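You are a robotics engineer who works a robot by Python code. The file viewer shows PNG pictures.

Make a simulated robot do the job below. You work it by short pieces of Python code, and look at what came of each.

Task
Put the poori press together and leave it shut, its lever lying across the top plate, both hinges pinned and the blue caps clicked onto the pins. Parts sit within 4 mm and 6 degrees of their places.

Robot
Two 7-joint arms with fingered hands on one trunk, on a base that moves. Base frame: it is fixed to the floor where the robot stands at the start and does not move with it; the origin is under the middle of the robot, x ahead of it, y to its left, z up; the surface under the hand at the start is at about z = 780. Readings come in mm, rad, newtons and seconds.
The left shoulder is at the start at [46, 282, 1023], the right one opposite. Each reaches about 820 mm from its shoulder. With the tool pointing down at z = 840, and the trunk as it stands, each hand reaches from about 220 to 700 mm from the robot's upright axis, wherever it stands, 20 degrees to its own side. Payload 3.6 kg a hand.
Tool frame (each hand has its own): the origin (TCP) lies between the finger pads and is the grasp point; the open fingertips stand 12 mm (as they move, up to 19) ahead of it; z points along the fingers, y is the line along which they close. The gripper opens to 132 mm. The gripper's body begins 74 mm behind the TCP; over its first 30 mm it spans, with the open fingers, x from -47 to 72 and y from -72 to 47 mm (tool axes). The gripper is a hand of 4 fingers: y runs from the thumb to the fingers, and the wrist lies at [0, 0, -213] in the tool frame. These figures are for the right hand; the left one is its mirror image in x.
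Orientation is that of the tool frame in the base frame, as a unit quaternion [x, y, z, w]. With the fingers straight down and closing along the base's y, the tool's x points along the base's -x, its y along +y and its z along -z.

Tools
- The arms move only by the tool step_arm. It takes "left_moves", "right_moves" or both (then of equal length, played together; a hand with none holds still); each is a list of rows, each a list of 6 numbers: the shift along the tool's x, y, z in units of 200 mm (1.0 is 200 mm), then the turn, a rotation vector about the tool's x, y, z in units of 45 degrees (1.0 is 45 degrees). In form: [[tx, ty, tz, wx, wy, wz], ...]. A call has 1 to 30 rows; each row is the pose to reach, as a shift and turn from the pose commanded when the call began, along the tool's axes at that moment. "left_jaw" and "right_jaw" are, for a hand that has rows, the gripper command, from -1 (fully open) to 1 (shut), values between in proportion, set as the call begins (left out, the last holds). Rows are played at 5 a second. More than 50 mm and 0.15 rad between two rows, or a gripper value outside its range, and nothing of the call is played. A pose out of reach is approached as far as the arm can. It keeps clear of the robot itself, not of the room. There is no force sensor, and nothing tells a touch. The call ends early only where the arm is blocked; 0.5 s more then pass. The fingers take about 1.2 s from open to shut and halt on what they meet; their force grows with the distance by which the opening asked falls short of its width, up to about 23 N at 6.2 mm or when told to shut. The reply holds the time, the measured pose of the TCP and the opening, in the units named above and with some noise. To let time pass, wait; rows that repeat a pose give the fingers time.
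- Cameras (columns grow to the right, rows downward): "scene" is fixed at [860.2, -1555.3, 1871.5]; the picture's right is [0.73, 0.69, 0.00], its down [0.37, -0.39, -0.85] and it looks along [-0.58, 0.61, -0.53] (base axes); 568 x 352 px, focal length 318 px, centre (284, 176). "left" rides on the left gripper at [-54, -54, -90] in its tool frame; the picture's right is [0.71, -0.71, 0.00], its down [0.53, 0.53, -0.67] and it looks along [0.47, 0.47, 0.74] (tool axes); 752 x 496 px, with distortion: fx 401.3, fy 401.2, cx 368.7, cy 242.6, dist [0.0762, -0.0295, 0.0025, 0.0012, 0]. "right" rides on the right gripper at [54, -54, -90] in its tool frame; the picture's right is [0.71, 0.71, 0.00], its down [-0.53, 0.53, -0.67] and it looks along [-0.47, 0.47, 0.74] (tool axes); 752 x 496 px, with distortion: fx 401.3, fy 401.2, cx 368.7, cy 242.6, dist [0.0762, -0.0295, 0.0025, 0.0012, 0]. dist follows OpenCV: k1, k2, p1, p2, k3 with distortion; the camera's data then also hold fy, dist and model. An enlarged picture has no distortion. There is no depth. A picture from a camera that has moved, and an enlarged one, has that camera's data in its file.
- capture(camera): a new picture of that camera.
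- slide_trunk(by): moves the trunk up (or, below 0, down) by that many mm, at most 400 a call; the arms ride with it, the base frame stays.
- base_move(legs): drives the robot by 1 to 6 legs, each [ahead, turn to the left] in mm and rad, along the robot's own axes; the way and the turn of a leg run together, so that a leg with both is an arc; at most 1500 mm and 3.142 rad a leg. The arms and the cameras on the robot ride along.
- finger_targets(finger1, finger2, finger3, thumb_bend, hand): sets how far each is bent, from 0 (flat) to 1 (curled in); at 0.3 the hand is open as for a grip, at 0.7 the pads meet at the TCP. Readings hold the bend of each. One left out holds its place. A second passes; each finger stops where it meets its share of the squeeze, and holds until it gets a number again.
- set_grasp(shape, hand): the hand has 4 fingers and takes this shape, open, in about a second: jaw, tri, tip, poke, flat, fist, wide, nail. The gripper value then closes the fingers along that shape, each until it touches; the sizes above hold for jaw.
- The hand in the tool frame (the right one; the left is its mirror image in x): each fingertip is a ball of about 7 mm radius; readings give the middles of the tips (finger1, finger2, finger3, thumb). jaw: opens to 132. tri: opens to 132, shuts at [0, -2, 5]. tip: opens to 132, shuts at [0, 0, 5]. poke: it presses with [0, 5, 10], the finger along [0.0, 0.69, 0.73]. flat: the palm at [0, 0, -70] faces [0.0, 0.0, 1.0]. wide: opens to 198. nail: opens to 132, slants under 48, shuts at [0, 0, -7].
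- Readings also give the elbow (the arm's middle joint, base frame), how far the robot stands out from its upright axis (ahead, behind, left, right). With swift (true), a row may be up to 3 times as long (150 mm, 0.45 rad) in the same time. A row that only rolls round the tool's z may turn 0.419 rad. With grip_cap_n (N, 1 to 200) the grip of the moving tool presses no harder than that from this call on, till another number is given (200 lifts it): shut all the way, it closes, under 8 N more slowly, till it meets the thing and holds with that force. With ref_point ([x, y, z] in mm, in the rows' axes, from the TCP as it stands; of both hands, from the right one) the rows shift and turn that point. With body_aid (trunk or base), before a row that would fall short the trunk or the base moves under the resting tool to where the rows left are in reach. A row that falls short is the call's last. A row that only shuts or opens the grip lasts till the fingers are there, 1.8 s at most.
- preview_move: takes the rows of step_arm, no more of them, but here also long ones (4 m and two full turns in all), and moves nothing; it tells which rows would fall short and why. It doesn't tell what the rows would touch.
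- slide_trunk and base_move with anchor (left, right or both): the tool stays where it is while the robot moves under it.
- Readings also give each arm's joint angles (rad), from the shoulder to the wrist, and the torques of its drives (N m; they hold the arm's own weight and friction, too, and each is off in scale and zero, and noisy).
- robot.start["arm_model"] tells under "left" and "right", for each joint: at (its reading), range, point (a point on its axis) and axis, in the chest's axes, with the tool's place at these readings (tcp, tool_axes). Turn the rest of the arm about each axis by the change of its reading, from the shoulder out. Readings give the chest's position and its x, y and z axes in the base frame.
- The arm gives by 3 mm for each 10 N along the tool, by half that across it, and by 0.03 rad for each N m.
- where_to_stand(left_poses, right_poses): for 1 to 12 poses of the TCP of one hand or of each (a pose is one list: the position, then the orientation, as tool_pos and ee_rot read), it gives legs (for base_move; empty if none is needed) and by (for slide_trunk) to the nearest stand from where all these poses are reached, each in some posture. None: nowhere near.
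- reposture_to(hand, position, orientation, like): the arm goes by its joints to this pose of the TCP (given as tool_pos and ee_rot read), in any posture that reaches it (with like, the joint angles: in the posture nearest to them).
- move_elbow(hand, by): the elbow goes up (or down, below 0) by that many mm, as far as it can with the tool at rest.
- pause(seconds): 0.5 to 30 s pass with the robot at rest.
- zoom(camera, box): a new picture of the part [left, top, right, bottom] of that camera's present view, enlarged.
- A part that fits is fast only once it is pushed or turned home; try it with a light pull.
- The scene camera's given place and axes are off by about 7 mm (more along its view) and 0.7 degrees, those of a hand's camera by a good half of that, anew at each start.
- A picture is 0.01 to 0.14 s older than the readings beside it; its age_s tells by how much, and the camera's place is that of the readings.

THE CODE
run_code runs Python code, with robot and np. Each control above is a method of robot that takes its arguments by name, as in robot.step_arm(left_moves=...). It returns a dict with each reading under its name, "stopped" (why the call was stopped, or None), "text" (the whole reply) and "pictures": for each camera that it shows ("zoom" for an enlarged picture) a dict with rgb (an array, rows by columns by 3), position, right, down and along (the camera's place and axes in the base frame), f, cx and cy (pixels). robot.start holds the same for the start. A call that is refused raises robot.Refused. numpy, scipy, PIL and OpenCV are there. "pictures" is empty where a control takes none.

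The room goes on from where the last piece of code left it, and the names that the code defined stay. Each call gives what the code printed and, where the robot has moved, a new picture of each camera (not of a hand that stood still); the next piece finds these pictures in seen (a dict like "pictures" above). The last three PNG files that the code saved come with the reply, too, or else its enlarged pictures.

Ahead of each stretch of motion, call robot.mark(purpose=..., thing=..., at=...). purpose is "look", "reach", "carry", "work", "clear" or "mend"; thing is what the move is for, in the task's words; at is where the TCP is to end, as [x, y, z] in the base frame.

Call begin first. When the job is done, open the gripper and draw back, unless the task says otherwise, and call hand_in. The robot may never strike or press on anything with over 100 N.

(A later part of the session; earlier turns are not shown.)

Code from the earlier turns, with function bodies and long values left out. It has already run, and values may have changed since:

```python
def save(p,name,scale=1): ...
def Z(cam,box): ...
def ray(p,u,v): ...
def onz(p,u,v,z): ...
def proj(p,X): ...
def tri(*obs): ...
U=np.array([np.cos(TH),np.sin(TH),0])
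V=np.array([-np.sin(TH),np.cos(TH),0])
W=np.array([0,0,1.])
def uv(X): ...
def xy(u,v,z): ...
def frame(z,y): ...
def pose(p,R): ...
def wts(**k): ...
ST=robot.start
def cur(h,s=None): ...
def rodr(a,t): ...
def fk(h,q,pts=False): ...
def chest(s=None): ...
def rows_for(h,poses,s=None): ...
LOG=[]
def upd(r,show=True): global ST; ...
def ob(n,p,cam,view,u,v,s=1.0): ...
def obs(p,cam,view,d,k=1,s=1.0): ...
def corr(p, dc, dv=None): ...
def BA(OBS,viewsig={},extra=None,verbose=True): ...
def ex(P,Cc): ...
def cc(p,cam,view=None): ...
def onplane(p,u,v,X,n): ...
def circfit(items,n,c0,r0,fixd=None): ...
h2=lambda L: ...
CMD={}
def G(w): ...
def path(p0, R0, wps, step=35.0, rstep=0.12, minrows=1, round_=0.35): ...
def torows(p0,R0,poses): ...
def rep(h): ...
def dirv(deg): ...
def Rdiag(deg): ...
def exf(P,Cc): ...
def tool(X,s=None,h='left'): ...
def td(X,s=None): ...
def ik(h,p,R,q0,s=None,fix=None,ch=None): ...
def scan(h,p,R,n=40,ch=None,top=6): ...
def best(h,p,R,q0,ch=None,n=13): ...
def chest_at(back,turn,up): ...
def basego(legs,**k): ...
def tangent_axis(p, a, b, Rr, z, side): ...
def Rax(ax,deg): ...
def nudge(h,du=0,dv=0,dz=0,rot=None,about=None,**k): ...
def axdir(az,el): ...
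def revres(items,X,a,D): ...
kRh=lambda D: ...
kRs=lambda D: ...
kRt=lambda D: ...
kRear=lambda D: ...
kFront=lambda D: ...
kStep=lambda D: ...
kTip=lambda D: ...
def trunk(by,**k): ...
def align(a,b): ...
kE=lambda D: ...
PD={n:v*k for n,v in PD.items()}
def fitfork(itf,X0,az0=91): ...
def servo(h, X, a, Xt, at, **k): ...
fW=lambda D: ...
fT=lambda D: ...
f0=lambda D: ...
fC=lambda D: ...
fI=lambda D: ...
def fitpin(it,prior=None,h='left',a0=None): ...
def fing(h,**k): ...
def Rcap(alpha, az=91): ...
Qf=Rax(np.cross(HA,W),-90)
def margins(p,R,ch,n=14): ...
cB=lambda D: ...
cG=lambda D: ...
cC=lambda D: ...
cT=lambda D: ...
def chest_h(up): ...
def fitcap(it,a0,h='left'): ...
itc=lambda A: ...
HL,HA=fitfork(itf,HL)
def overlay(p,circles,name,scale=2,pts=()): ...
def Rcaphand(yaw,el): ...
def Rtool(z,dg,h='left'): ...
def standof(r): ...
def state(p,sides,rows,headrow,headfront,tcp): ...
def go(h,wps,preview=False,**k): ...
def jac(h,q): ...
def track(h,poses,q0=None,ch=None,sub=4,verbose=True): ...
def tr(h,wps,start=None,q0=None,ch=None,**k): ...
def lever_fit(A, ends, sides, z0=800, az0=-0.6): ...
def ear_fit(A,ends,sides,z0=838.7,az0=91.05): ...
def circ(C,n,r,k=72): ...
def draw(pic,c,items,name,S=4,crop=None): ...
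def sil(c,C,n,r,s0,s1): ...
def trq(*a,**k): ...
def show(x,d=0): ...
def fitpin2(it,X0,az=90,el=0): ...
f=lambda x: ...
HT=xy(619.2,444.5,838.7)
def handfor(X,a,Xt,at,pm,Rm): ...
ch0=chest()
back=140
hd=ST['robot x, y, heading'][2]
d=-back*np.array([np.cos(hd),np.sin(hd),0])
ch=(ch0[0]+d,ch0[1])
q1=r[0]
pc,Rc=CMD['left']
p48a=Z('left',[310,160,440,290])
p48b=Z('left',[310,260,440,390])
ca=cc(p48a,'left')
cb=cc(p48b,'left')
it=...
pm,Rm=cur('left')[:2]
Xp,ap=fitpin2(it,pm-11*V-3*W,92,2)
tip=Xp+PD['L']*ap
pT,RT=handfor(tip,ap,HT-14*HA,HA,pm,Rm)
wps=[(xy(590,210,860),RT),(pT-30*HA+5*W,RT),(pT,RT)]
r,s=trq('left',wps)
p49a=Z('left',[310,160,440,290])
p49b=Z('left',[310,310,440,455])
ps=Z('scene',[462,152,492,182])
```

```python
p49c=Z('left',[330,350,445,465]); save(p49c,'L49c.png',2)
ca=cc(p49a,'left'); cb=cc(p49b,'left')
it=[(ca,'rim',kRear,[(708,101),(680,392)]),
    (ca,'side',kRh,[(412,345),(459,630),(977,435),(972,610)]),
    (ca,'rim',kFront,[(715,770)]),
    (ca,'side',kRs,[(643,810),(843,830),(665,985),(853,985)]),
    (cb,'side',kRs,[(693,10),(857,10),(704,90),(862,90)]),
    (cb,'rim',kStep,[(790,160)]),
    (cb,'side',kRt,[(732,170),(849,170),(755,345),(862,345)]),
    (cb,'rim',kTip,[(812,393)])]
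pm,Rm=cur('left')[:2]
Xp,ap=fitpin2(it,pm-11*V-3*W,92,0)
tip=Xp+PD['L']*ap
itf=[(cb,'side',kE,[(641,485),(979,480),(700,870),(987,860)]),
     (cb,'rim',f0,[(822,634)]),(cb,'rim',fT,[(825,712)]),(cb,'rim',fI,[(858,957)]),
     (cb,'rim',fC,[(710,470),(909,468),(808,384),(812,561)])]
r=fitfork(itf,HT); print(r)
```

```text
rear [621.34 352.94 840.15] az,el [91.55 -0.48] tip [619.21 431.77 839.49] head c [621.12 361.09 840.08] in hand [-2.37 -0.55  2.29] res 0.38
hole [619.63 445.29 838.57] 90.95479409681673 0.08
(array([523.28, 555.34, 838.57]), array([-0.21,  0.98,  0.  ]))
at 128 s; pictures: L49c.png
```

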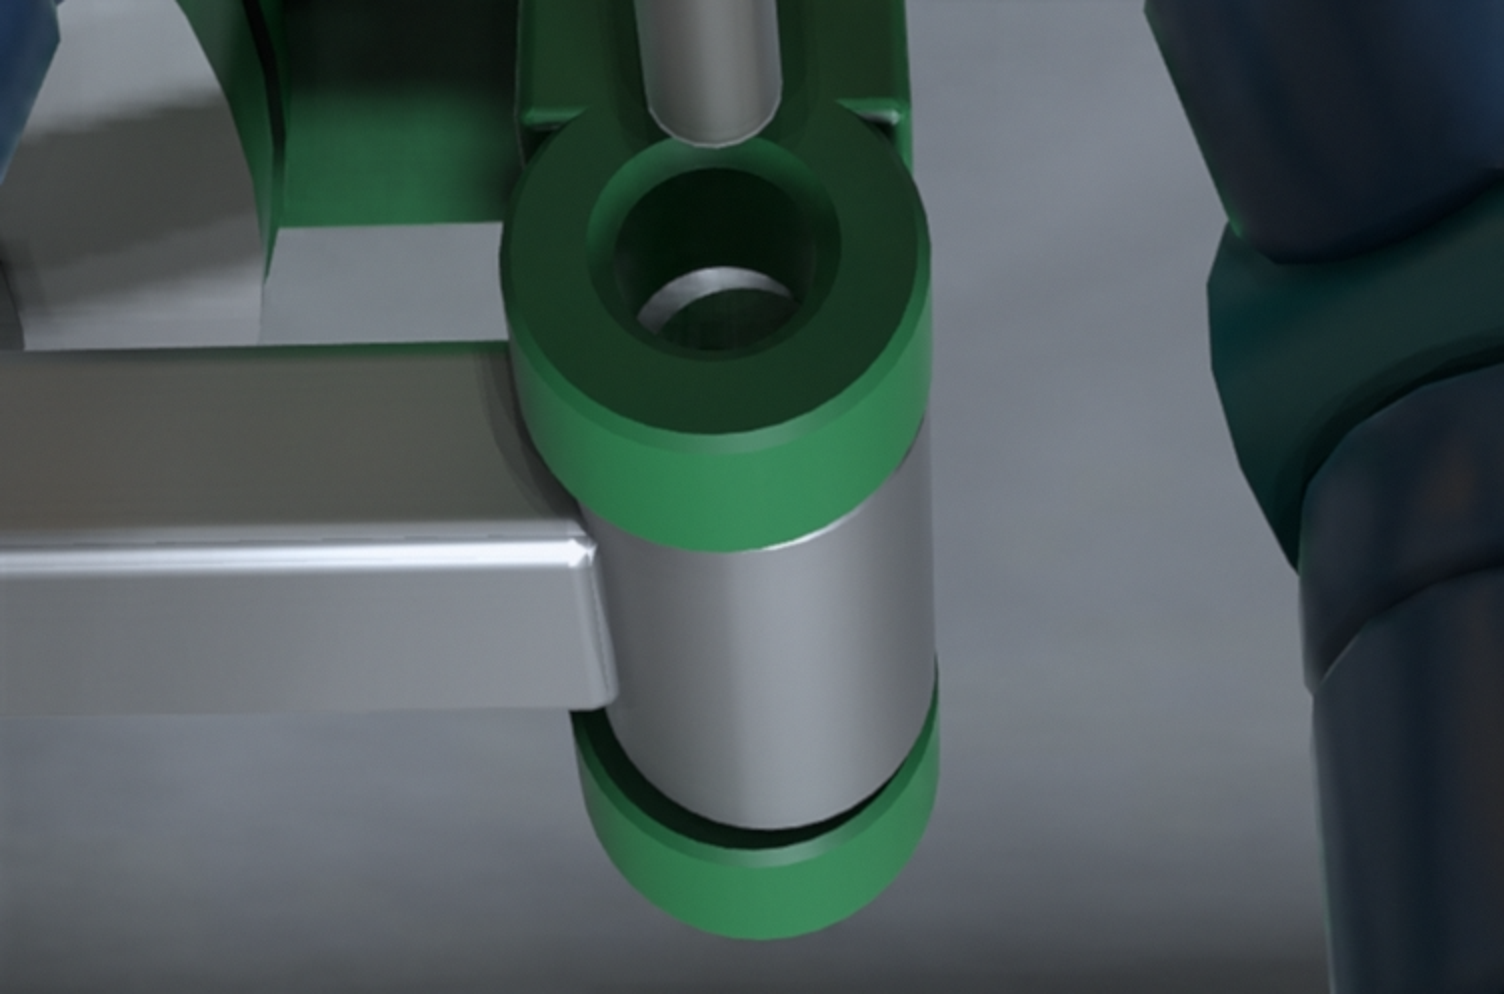

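```python
Hh,ha=r
Hh=Hh-0.3*U
Q=align(ap,ha)
pc,Rc=CMD['left']
def tgt(depth):
    pn=Hh+depth*ha+Q@(pm-tip); return (pc+(pn-pm),Q@Rc)
robot.mark(purpose='work',thing='second hinge pin',at=[float(x) for x in tgt(60)[0]])
go('left',[tgt(-4),tgt(21)],base='cmd',step=4)
p50a=Z('left',[310,160,440,290]); save(p50a,'L50a.png',2)
p50b=Z('left',[310,290,440,435]); save(p50b,'L50b.png',2)
```

```text
t 130.6 stopped None left uv [620.94 396.91 839.9 ] z [0.004, -0.025, -1.0] y [0.745, 0.666, -0.014] w 21.3 bend [0.63, 0.66, 0.67, 0.63]
  err [-0.68 -0.64  1.12] [-0.13  0.01  0.11]
  tips [[-18.7, -0.8, 3.5], [0.1, 14.5, 3.6], [12.4, -0.2, 3.9], [-0.3, -14.3, 4.5]] 
  q [-0.826, 1.323, 0.672, 2.117, -1.717, 1.45, -0.642] tq [-0.26, 7.79, 4.76, 0.36, -0.19, 0.04, 0.04] elbow [ 648.49  688.51 1085.7 ] chest [  65.78  622.48 1104.4 ]
at 131 s; pictures: scene, left, L50a.png, L50b.png
```

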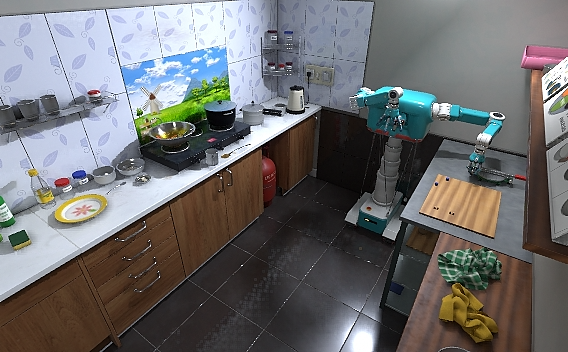

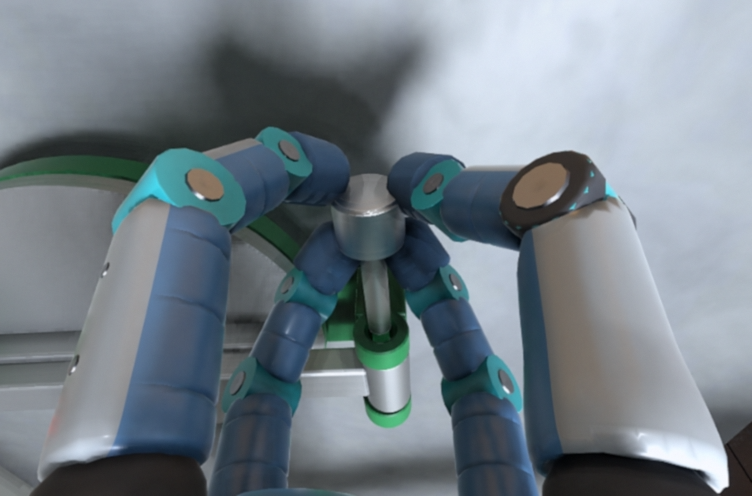

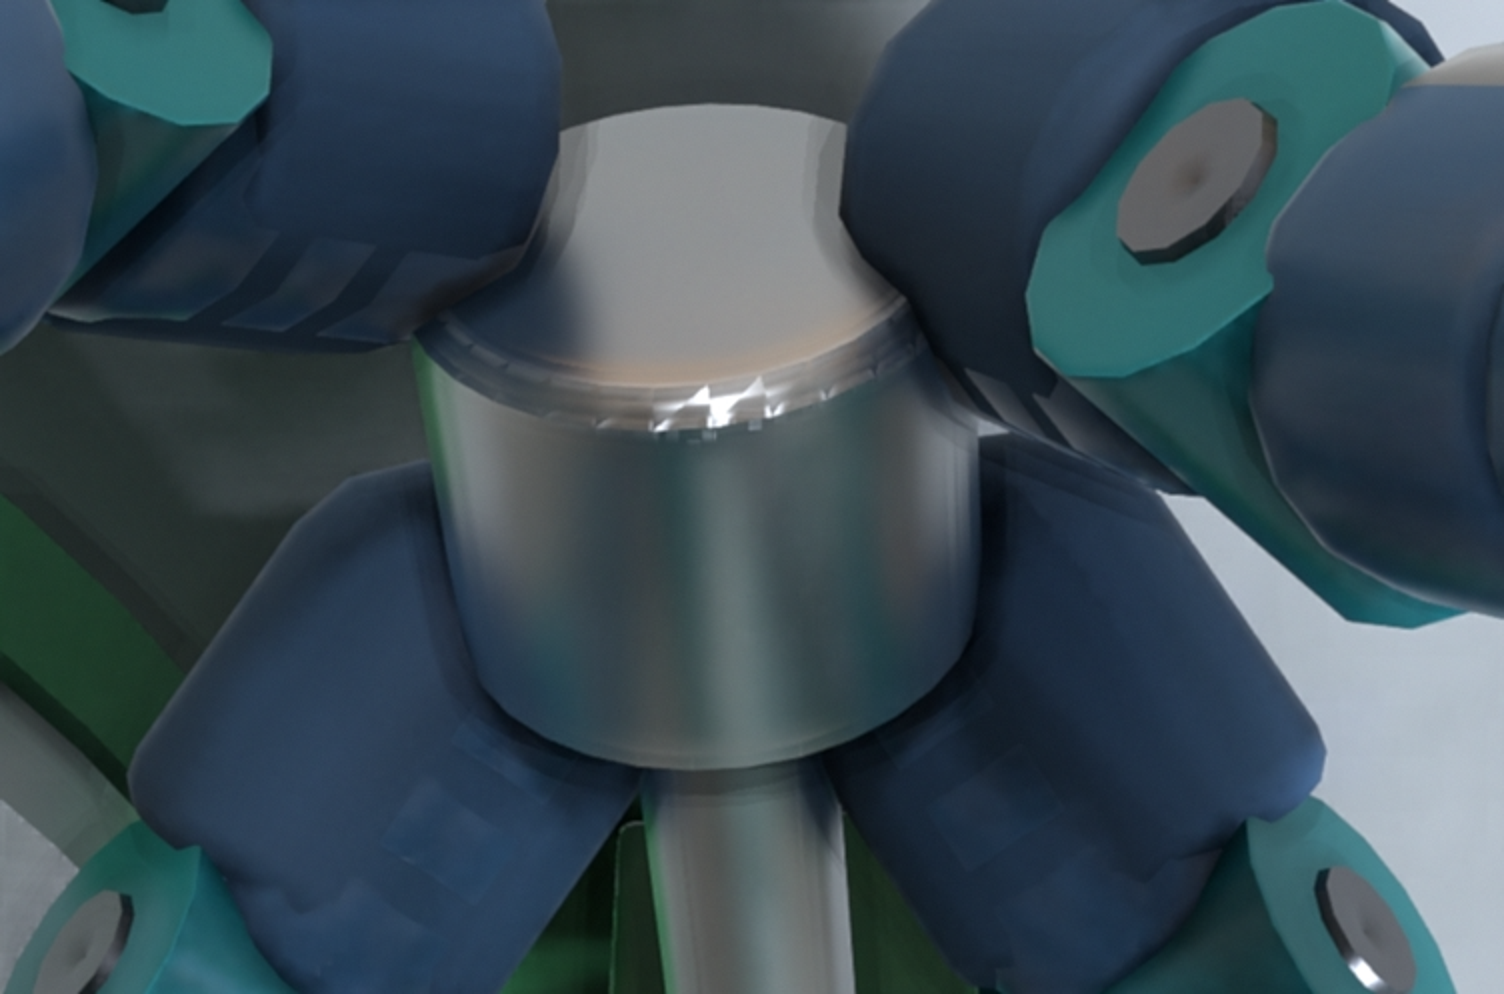

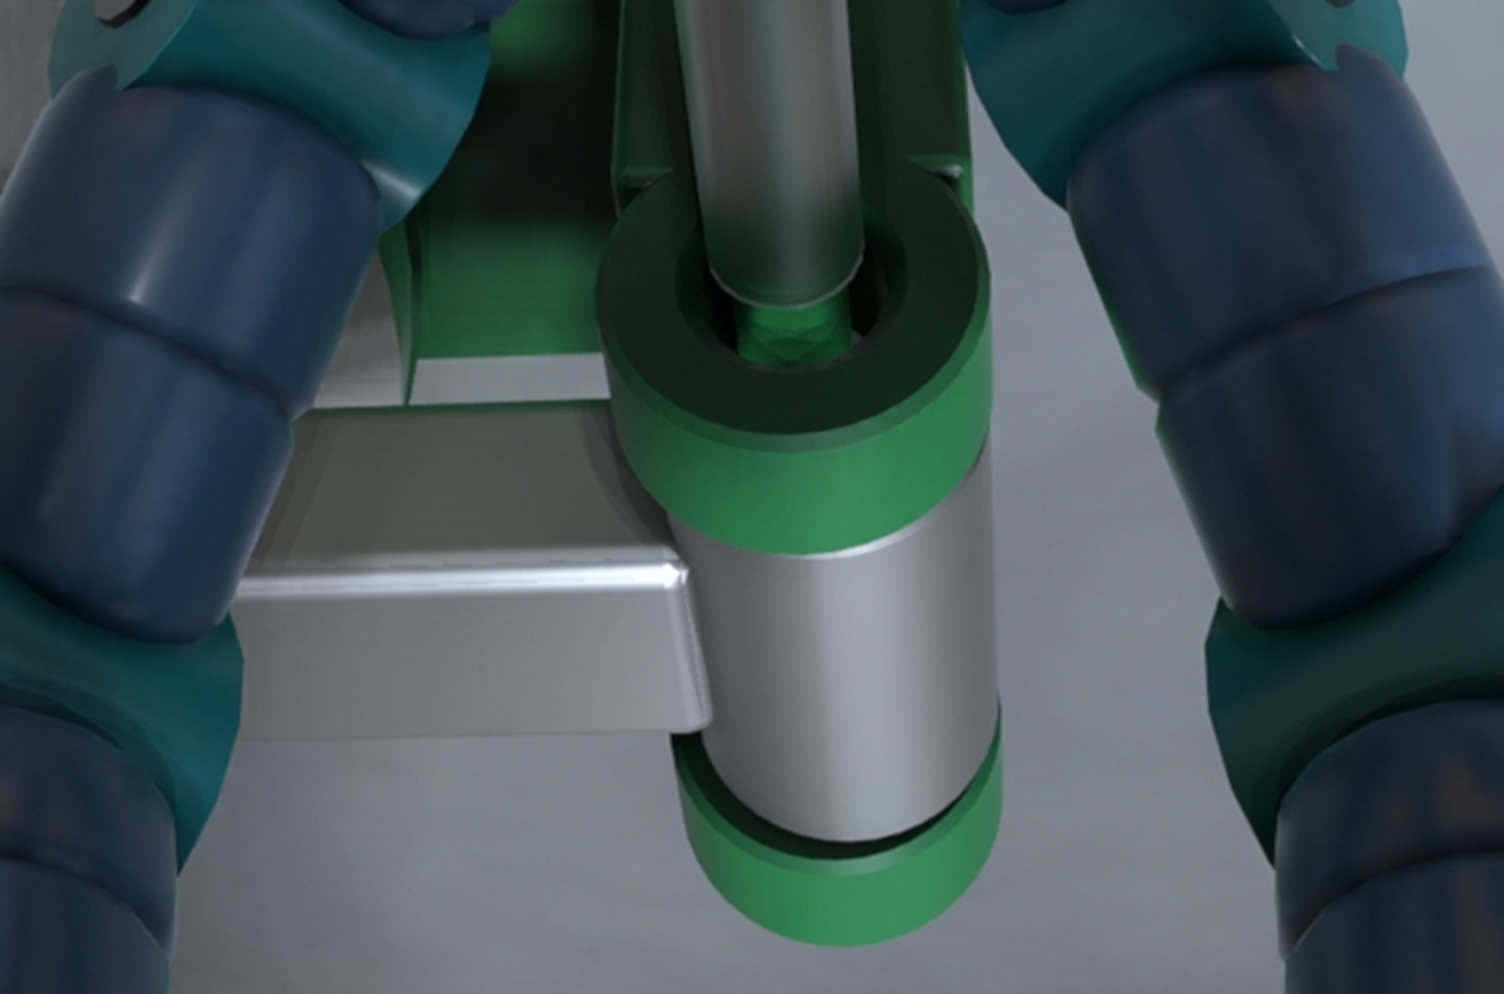

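```python
pc,Rc=CMD['left']
go('left',[(pc+26.5*ha,Rc)],base='cmd',step=3.5)
p51a=Z('left',[300,160,450,400]); save(p51a,'L51a.png',2)
ps=Z('scene',[462,152,492,182]); save(ps,'S51.png',2)
```

```text
t 133.1 stopped None left uv [619.48 423.48 839.7 ] z [0.004, -0.025, -1.0] y [0.745, 0.666, -0.014] w 21.8 bend [0.63, 0.67, 0.68, 0.63]
  err [-1.7  -0.57  0.92] [-0.13  0.01  0.11]
  tips [[-18.7, -0.8, 3.5], [0.1, 14.5, 3.6], [11.1, 0.6, 3.8], [-0.3, -14.3, 4.5]] 
  q [-0.864, 1.215, 0.747, 2.178, -1.749, 1.517, -0.681] tq [-1.99, 7.27, 3.61, 0.01, -0.37, 0.36, 0.05] elbow [ 637.62  721.19 1069.8 ] chest [  65.38  621.95 1101.5 ]
at 133 s; pictures: scene, left, L51a.png, S51.png
```

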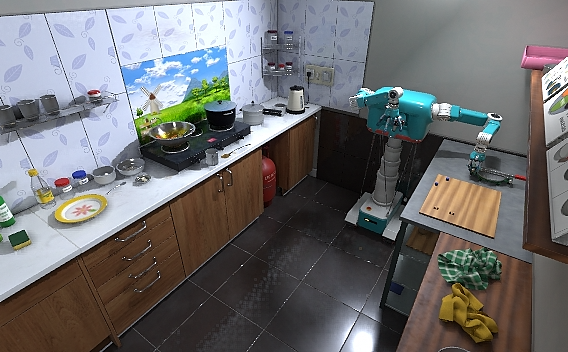

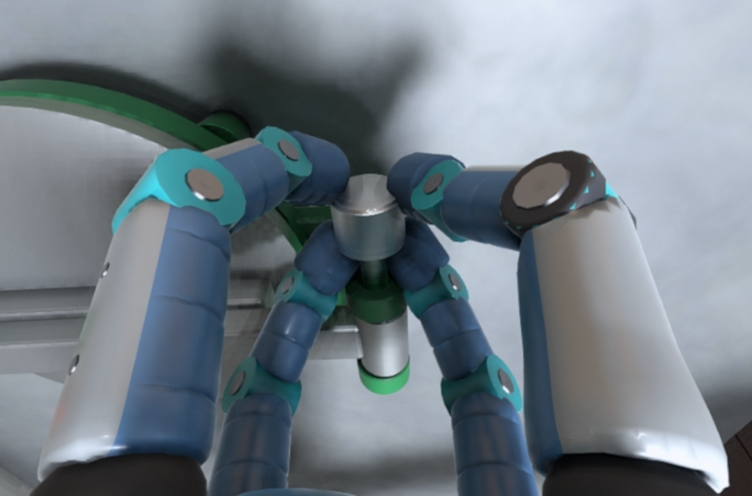

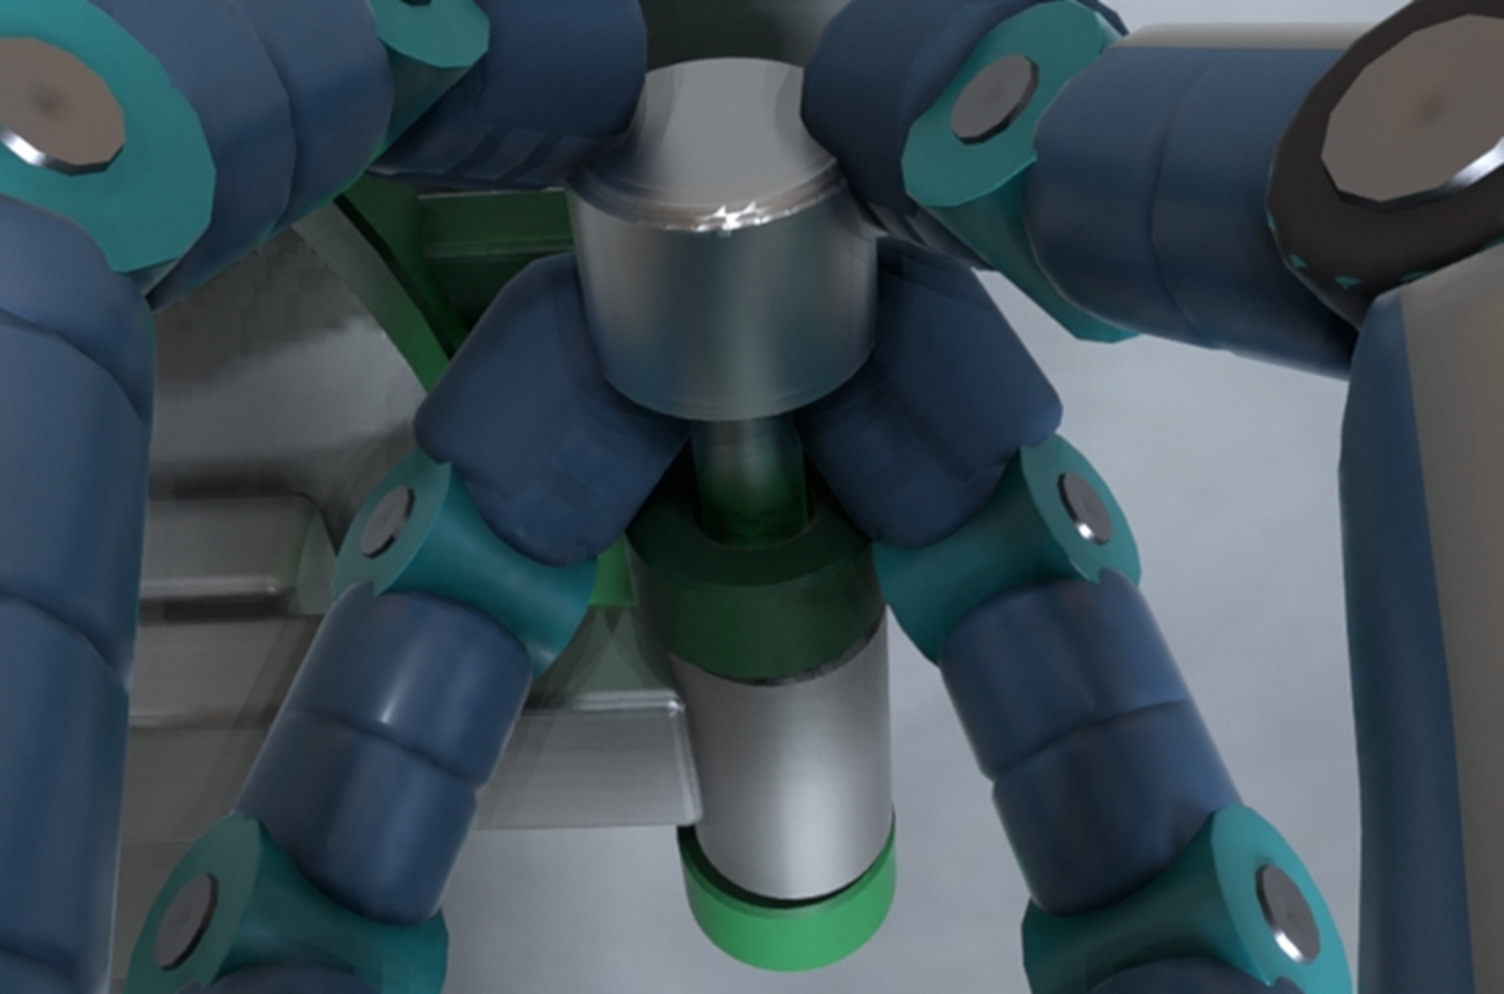

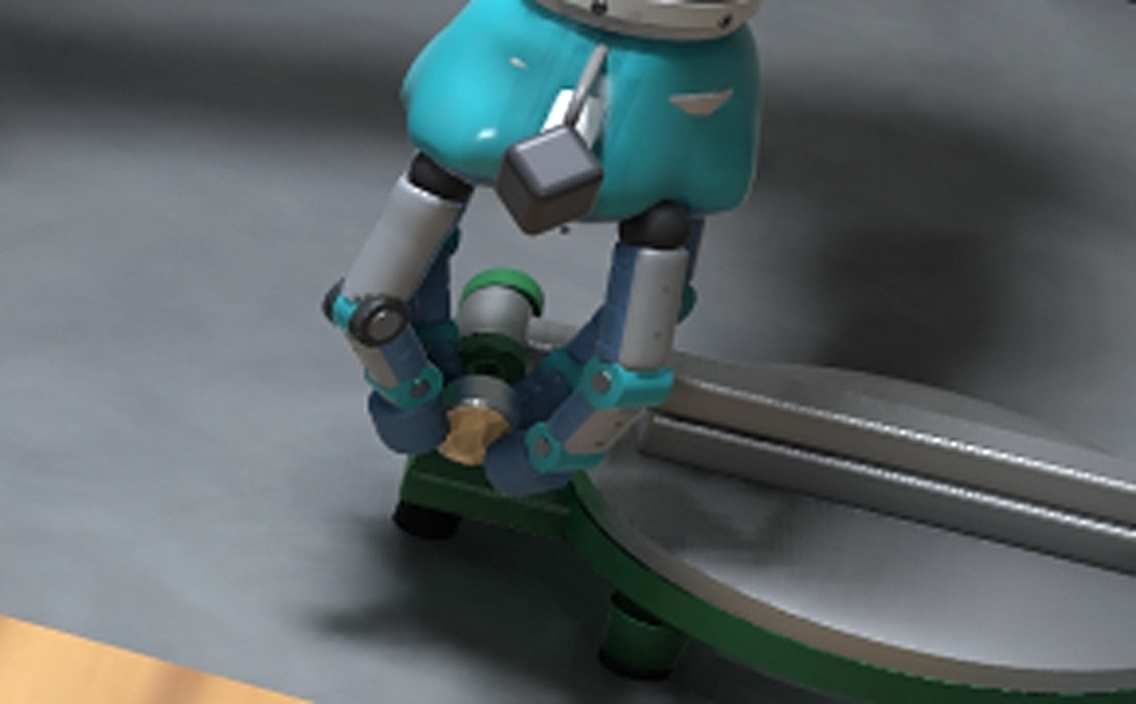

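```python
fing('left',finger2=0.58,finger3=0.55,finger1=0.72,thumb_bend=0.72)
p52a=Z('left',[300,160,450,440]); save(p52a,'L52a.png',2)
```

```text
None [0.62, 0.62, 0.64, 0.68] [[-20.4, 0.5, 7.2], [0.1, 20.2, 3.7], [17.5, 0.1, 4.2], [0.4, -12.7, 6.8]] [-1.82, 7.72, 4.2, -0.46, -0.48, 0.5, 0.05]
at 134 s; pictures: scene, left, L52a.png
```

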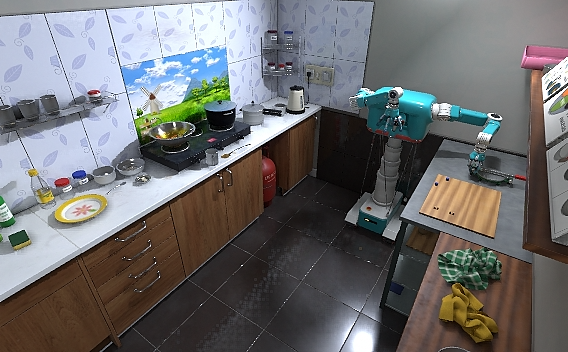

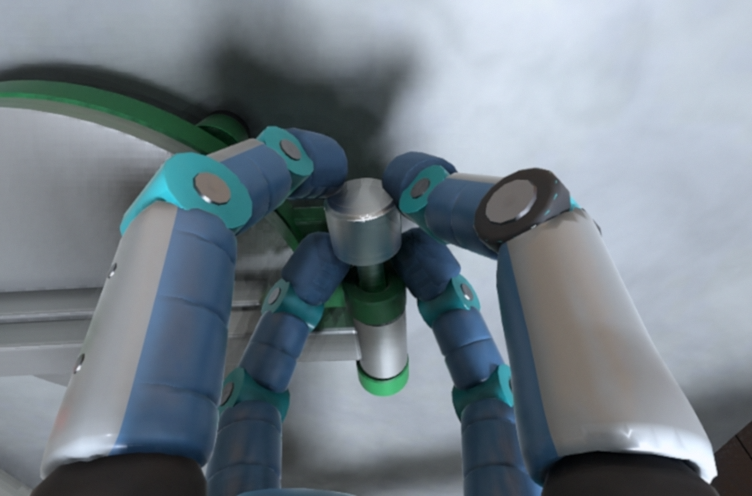

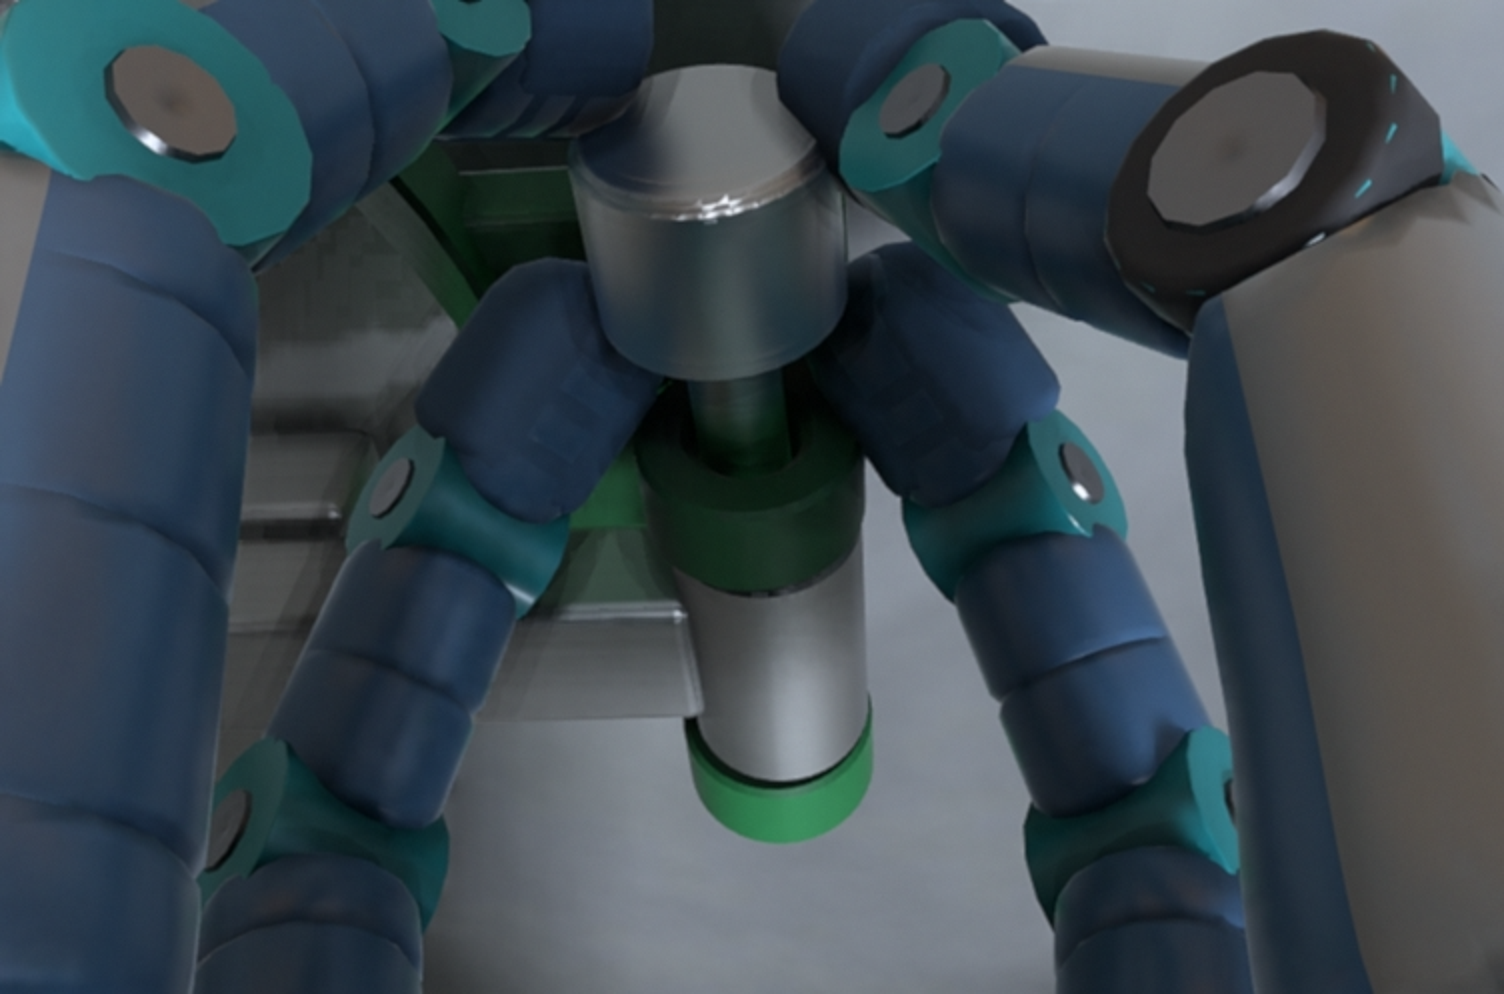

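```python
ps=Z('scene',[464,156,488,176]); save(ps,'S52.png',2)
p52b=Z('left',[280,130,470,330]); save(p52b,'L52b.png',2)
rep('left')
```

```text
t 134.1 stopped None left uv [619.11 424.67 840.1 ] z [0.004, -0.025, -1.0] y [0.747, 0.665, -0.014] w 8.6 bend [0.62, 0.62, 0.64, 0.68]
  err [-2.08  0.63  1.32] [-0.13  0.01 -0.04]
  tips [[-20.4, 0.5, 7.2], [0.1, 20.2, 3.7], [17.5, 0.1, 4.2], [0.4, -12.7, 6.8]] 
  q [-0.864, 1.215, 0.744, 2.178, -1.751, 1.515, -0.682] tq [-1.82, 7.72, 4.2, -0.46, -0.48, 0.5, 0.05] elbow [ 637.62  721.19 1069.8 ] chest [  65.36  621.85 1101.5 ]
at 134 s; pictures: S52.png, L52b.png
```

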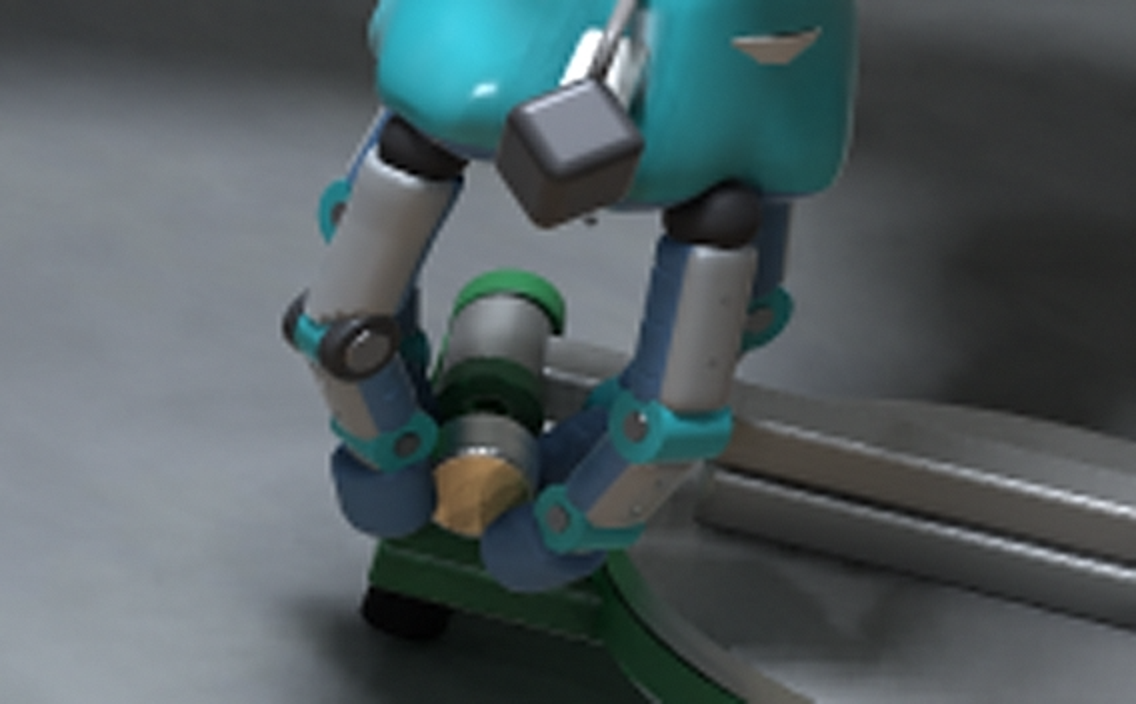

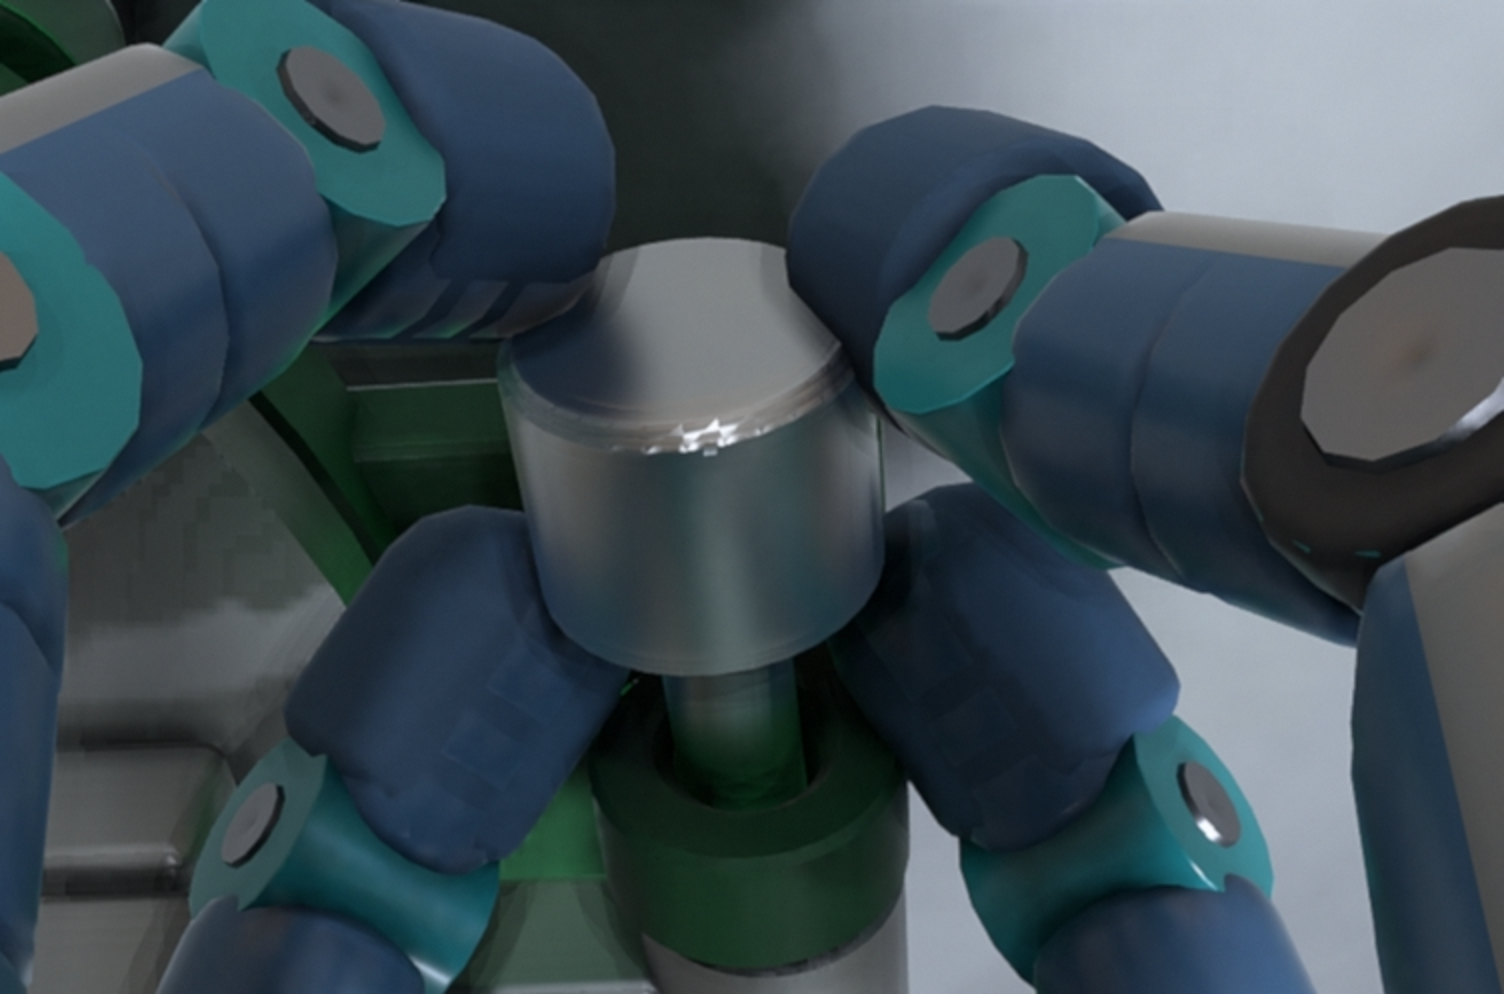

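```python
fing('left',finger2=0.565,finger3=0.55)
p53=Z('left',[280,130,470,440]); save(p53,'L53.png',2)
rep('left')
```

```text
None [0.62, 0.56, 0.58, 0.7] [[-18.9, 0.1, 7.0], [0.0, 28.9, 5.3], [25.3, -0.5, 5.3], [0.4, -12.3, 8.3]] [-1.67, 7.76, 4.52, -0.39, -0.58, 0.35, 0.07]
t 135.0 stopped None left uv [619.12 424.77 840.1 ] z [0.004, -0.025, -1.0] y [0.747, 0.665, -0.014] w 7.6 bend [0.62, 0.56, 0.58, 0.7]
  err [-2.06  0.72  1.32] [-0.13  0.01 -0.04]
  tips [[-18.9, 0.1, 7.0], [0.0, 28.9, 5.3], [25.3, -0.5, 5.3], [0.4, -12.3, 8.3]] 
  q [-0.864, 1.215, 0.744, 2.178, -1.751, 1.515, -0.682] tq [-1.67, 7.76, 4.52, -0.39, -0.58, 0.35, 0.07] elbow [ 637.62  721.19 1069.8 ] chest [  65.38  621.95 1101.5 ]
at 135 s; pictures: scene, L53.png
```

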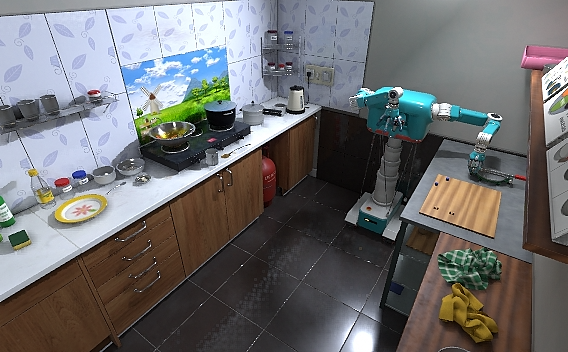

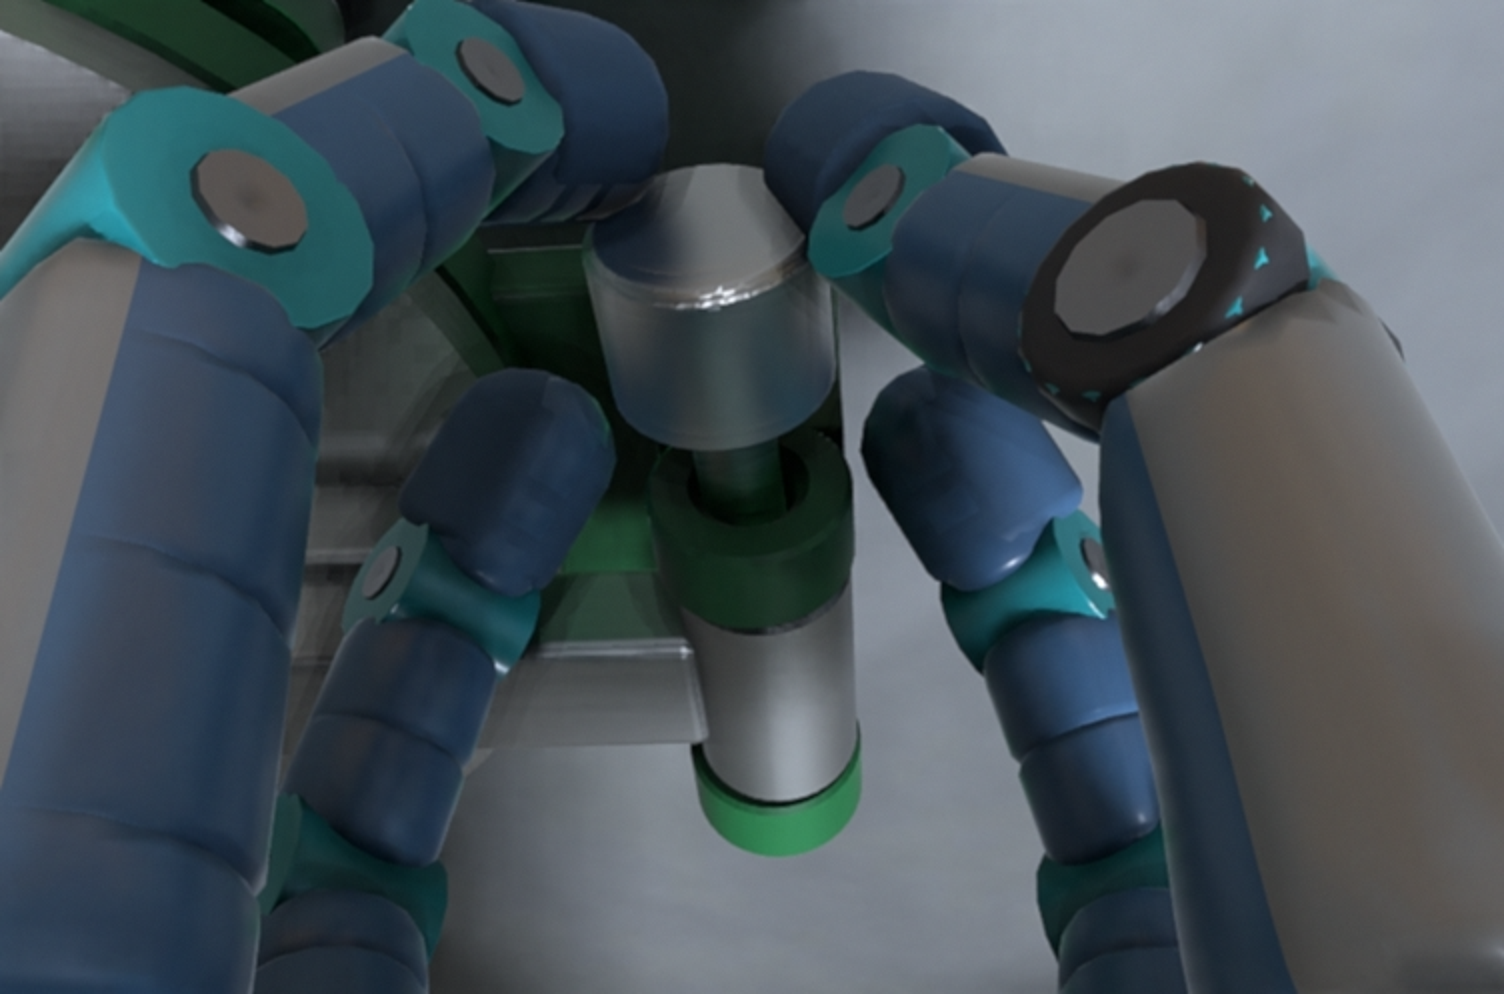

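```python
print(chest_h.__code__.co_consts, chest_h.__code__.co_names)
for up in (80,0,-100,-150,-200):
    c_=chest_h(up); print(up,c_[0],c_[1].round(3).tolist())
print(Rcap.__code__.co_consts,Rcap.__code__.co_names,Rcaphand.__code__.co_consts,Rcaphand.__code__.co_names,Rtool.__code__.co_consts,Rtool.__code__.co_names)
def Ruv(R): return np.array([U,V,W])@R
print('Rcap12',Ruv(Rcap(12)).round(2)); print('Qf',Qf); print('Rcaphand',Ruv(Rcaphand(0,7)).round(2))
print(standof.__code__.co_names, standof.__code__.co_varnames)
for L in LOG:
    try:
        if 'chest position' in L:
            bx=L['robot x, y, heading']; d=np.array(L['chest position'])[:2]-np.array(bx[:2]); h_=bx[2]
            z=round(L['chest position'][2]/10)*10
            globals().setdefault('CHT',{})[z]=(round(d@[np.cos(h_),np.sin(h_)],1),np.round(L['chest axes'][0],3).tolist())
    except Exception as e: pass
print(sorted(globals().get('CHT',{}).items()))
```

```text
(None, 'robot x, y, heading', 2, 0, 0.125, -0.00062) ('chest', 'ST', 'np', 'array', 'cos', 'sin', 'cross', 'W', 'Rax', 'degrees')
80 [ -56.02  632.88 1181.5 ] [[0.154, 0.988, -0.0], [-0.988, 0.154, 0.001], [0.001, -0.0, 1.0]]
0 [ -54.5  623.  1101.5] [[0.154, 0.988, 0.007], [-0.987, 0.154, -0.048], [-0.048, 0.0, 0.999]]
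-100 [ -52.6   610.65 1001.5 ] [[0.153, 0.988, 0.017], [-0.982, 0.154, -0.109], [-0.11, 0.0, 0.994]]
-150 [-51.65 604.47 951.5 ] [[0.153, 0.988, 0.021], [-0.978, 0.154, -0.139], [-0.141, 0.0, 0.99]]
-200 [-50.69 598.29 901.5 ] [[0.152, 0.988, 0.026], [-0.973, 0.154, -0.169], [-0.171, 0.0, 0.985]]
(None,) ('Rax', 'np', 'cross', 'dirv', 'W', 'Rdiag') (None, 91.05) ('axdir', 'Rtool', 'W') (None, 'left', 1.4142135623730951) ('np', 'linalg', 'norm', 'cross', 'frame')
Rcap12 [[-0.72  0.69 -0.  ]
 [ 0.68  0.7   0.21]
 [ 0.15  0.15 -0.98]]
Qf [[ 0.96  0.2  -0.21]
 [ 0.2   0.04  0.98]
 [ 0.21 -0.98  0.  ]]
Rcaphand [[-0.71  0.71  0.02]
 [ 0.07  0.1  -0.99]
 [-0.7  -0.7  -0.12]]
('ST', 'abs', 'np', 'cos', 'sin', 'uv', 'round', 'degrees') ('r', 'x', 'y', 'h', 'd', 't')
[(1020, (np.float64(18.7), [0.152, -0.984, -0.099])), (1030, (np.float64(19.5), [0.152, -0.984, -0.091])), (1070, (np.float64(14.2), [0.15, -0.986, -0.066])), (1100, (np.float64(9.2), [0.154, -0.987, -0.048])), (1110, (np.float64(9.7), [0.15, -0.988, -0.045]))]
at 135 s; pictures: none, as the robot has not moved
```

```python
def chest_at(u0,v0,hdeg,z):
    fw=dirv(hdeg); lf=np.cross(W,fw)
    off=9.3+0.125*(1102-z); pit=0.048+0.00062*(1102-z)
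    R=np.array([fw*np.cos(pit)-W*np.sin(pit),lf,fw*np.sin(pit)+W*np.cos(pit)]).T
    return (xy(u0,v0,z)+off*fw,R)
print(chest()[1].round(3), chest_at(66,631,-92.2,1101.5)[1].round(3), chest()[0], chest_at(66,631,-92.2,1101.5)[0])
for yaw in (-8,0,8): print(yaw,Ruv(Rcaphand(yaw,7))[:,2])
AM=robot.start['arm_model']
def maxreach(h):
    m=AM[h]; return m
for hdeg in (0,-8,-14,-20,-26):
  for z in (880,920):
    u0=372-(250*np.cos(np.radians(hdeg))+215*abs(np.sin(np.radians(hdeg))))
    c_=chest_at(u0,0,hdeg,z)
    SL=uv(c_[0]+c_[1]@np.array([22,282,12])); SR=uv(c_[0]+c_[1]@np.array([22,-282,12]))
    print(hdeg,z,'u0',round(u0),'SL',SL.round(),'SR',SR.round())
```

```text
[[ 0.15  0.99  0.01]
 [-0.99  0.15 -0.05]
 [-0.05  0.    1.  ]] [[ 0.15  0.99  0.01]
 [-0.99  0.15 -0.05]
 [-0.05 -0.    1.  ]] [ -54.5  623.  1101.5] [ -54.18  622.75 1101.5 ]
-8 [-0.12 -0.99 -0.12]
0 [ 0.02 -0.99 -0.12]
8 [ 0.16 -0.98 -0.12]
0 880 u0 122 SL [183. 282. 888.] SR [ 183. -282.  888.]
0 920 u0 122 SL [178. 282. 928.] SR [ 178. -282.  928.]
-8 880 u0 95 SL [194. 271. 888.] SR [ 116. -288.  888.]
-8 920 u0 95 SL [189. 272. 928.] SR [ 110. -287.  928.]
-14 880 u0 77 SL [205. 259. 888.] SR [  68. -288.  888.]
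-14 920 u0 77 SL [200. 260. 928.] SR [  63. -287.  928.]
-20 880 u0 64 SL [217. 244. 888.] SR [  24. -286.  888.]
-20 920 u0 64 SL [212. 246. 928.] SR [  19. -284.  928.]
-26 880 u0 53 SL [231. 227. 888.] SR [ -16. -280.  888.]
-26 920 u0 53 SL [227. 229. 928.] SR [ -21. -278.  928.]
at 135 s; pictures: none, as the robot has not moved
```

```python
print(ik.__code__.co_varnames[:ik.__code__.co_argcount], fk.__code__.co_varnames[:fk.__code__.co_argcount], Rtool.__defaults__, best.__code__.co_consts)
q0=np.array(ST['left_joint angles']); qr0=np.array(ST['right_joint angles'])
print(qr0); print(fk('left',q0))
print(ik('left',CMD['left'][0],CMD['left'][1],q0))
```

```text
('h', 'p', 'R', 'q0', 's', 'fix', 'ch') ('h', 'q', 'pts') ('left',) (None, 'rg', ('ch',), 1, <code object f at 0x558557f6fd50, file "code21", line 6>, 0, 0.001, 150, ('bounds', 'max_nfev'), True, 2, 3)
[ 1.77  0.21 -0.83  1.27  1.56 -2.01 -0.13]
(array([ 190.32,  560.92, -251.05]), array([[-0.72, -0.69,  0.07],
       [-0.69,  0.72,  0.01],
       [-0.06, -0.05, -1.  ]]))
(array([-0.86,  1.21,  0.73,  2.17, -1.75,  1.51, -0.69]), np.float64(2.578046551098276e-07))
at 135 s; pictures: none, as the robot has not moved
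```

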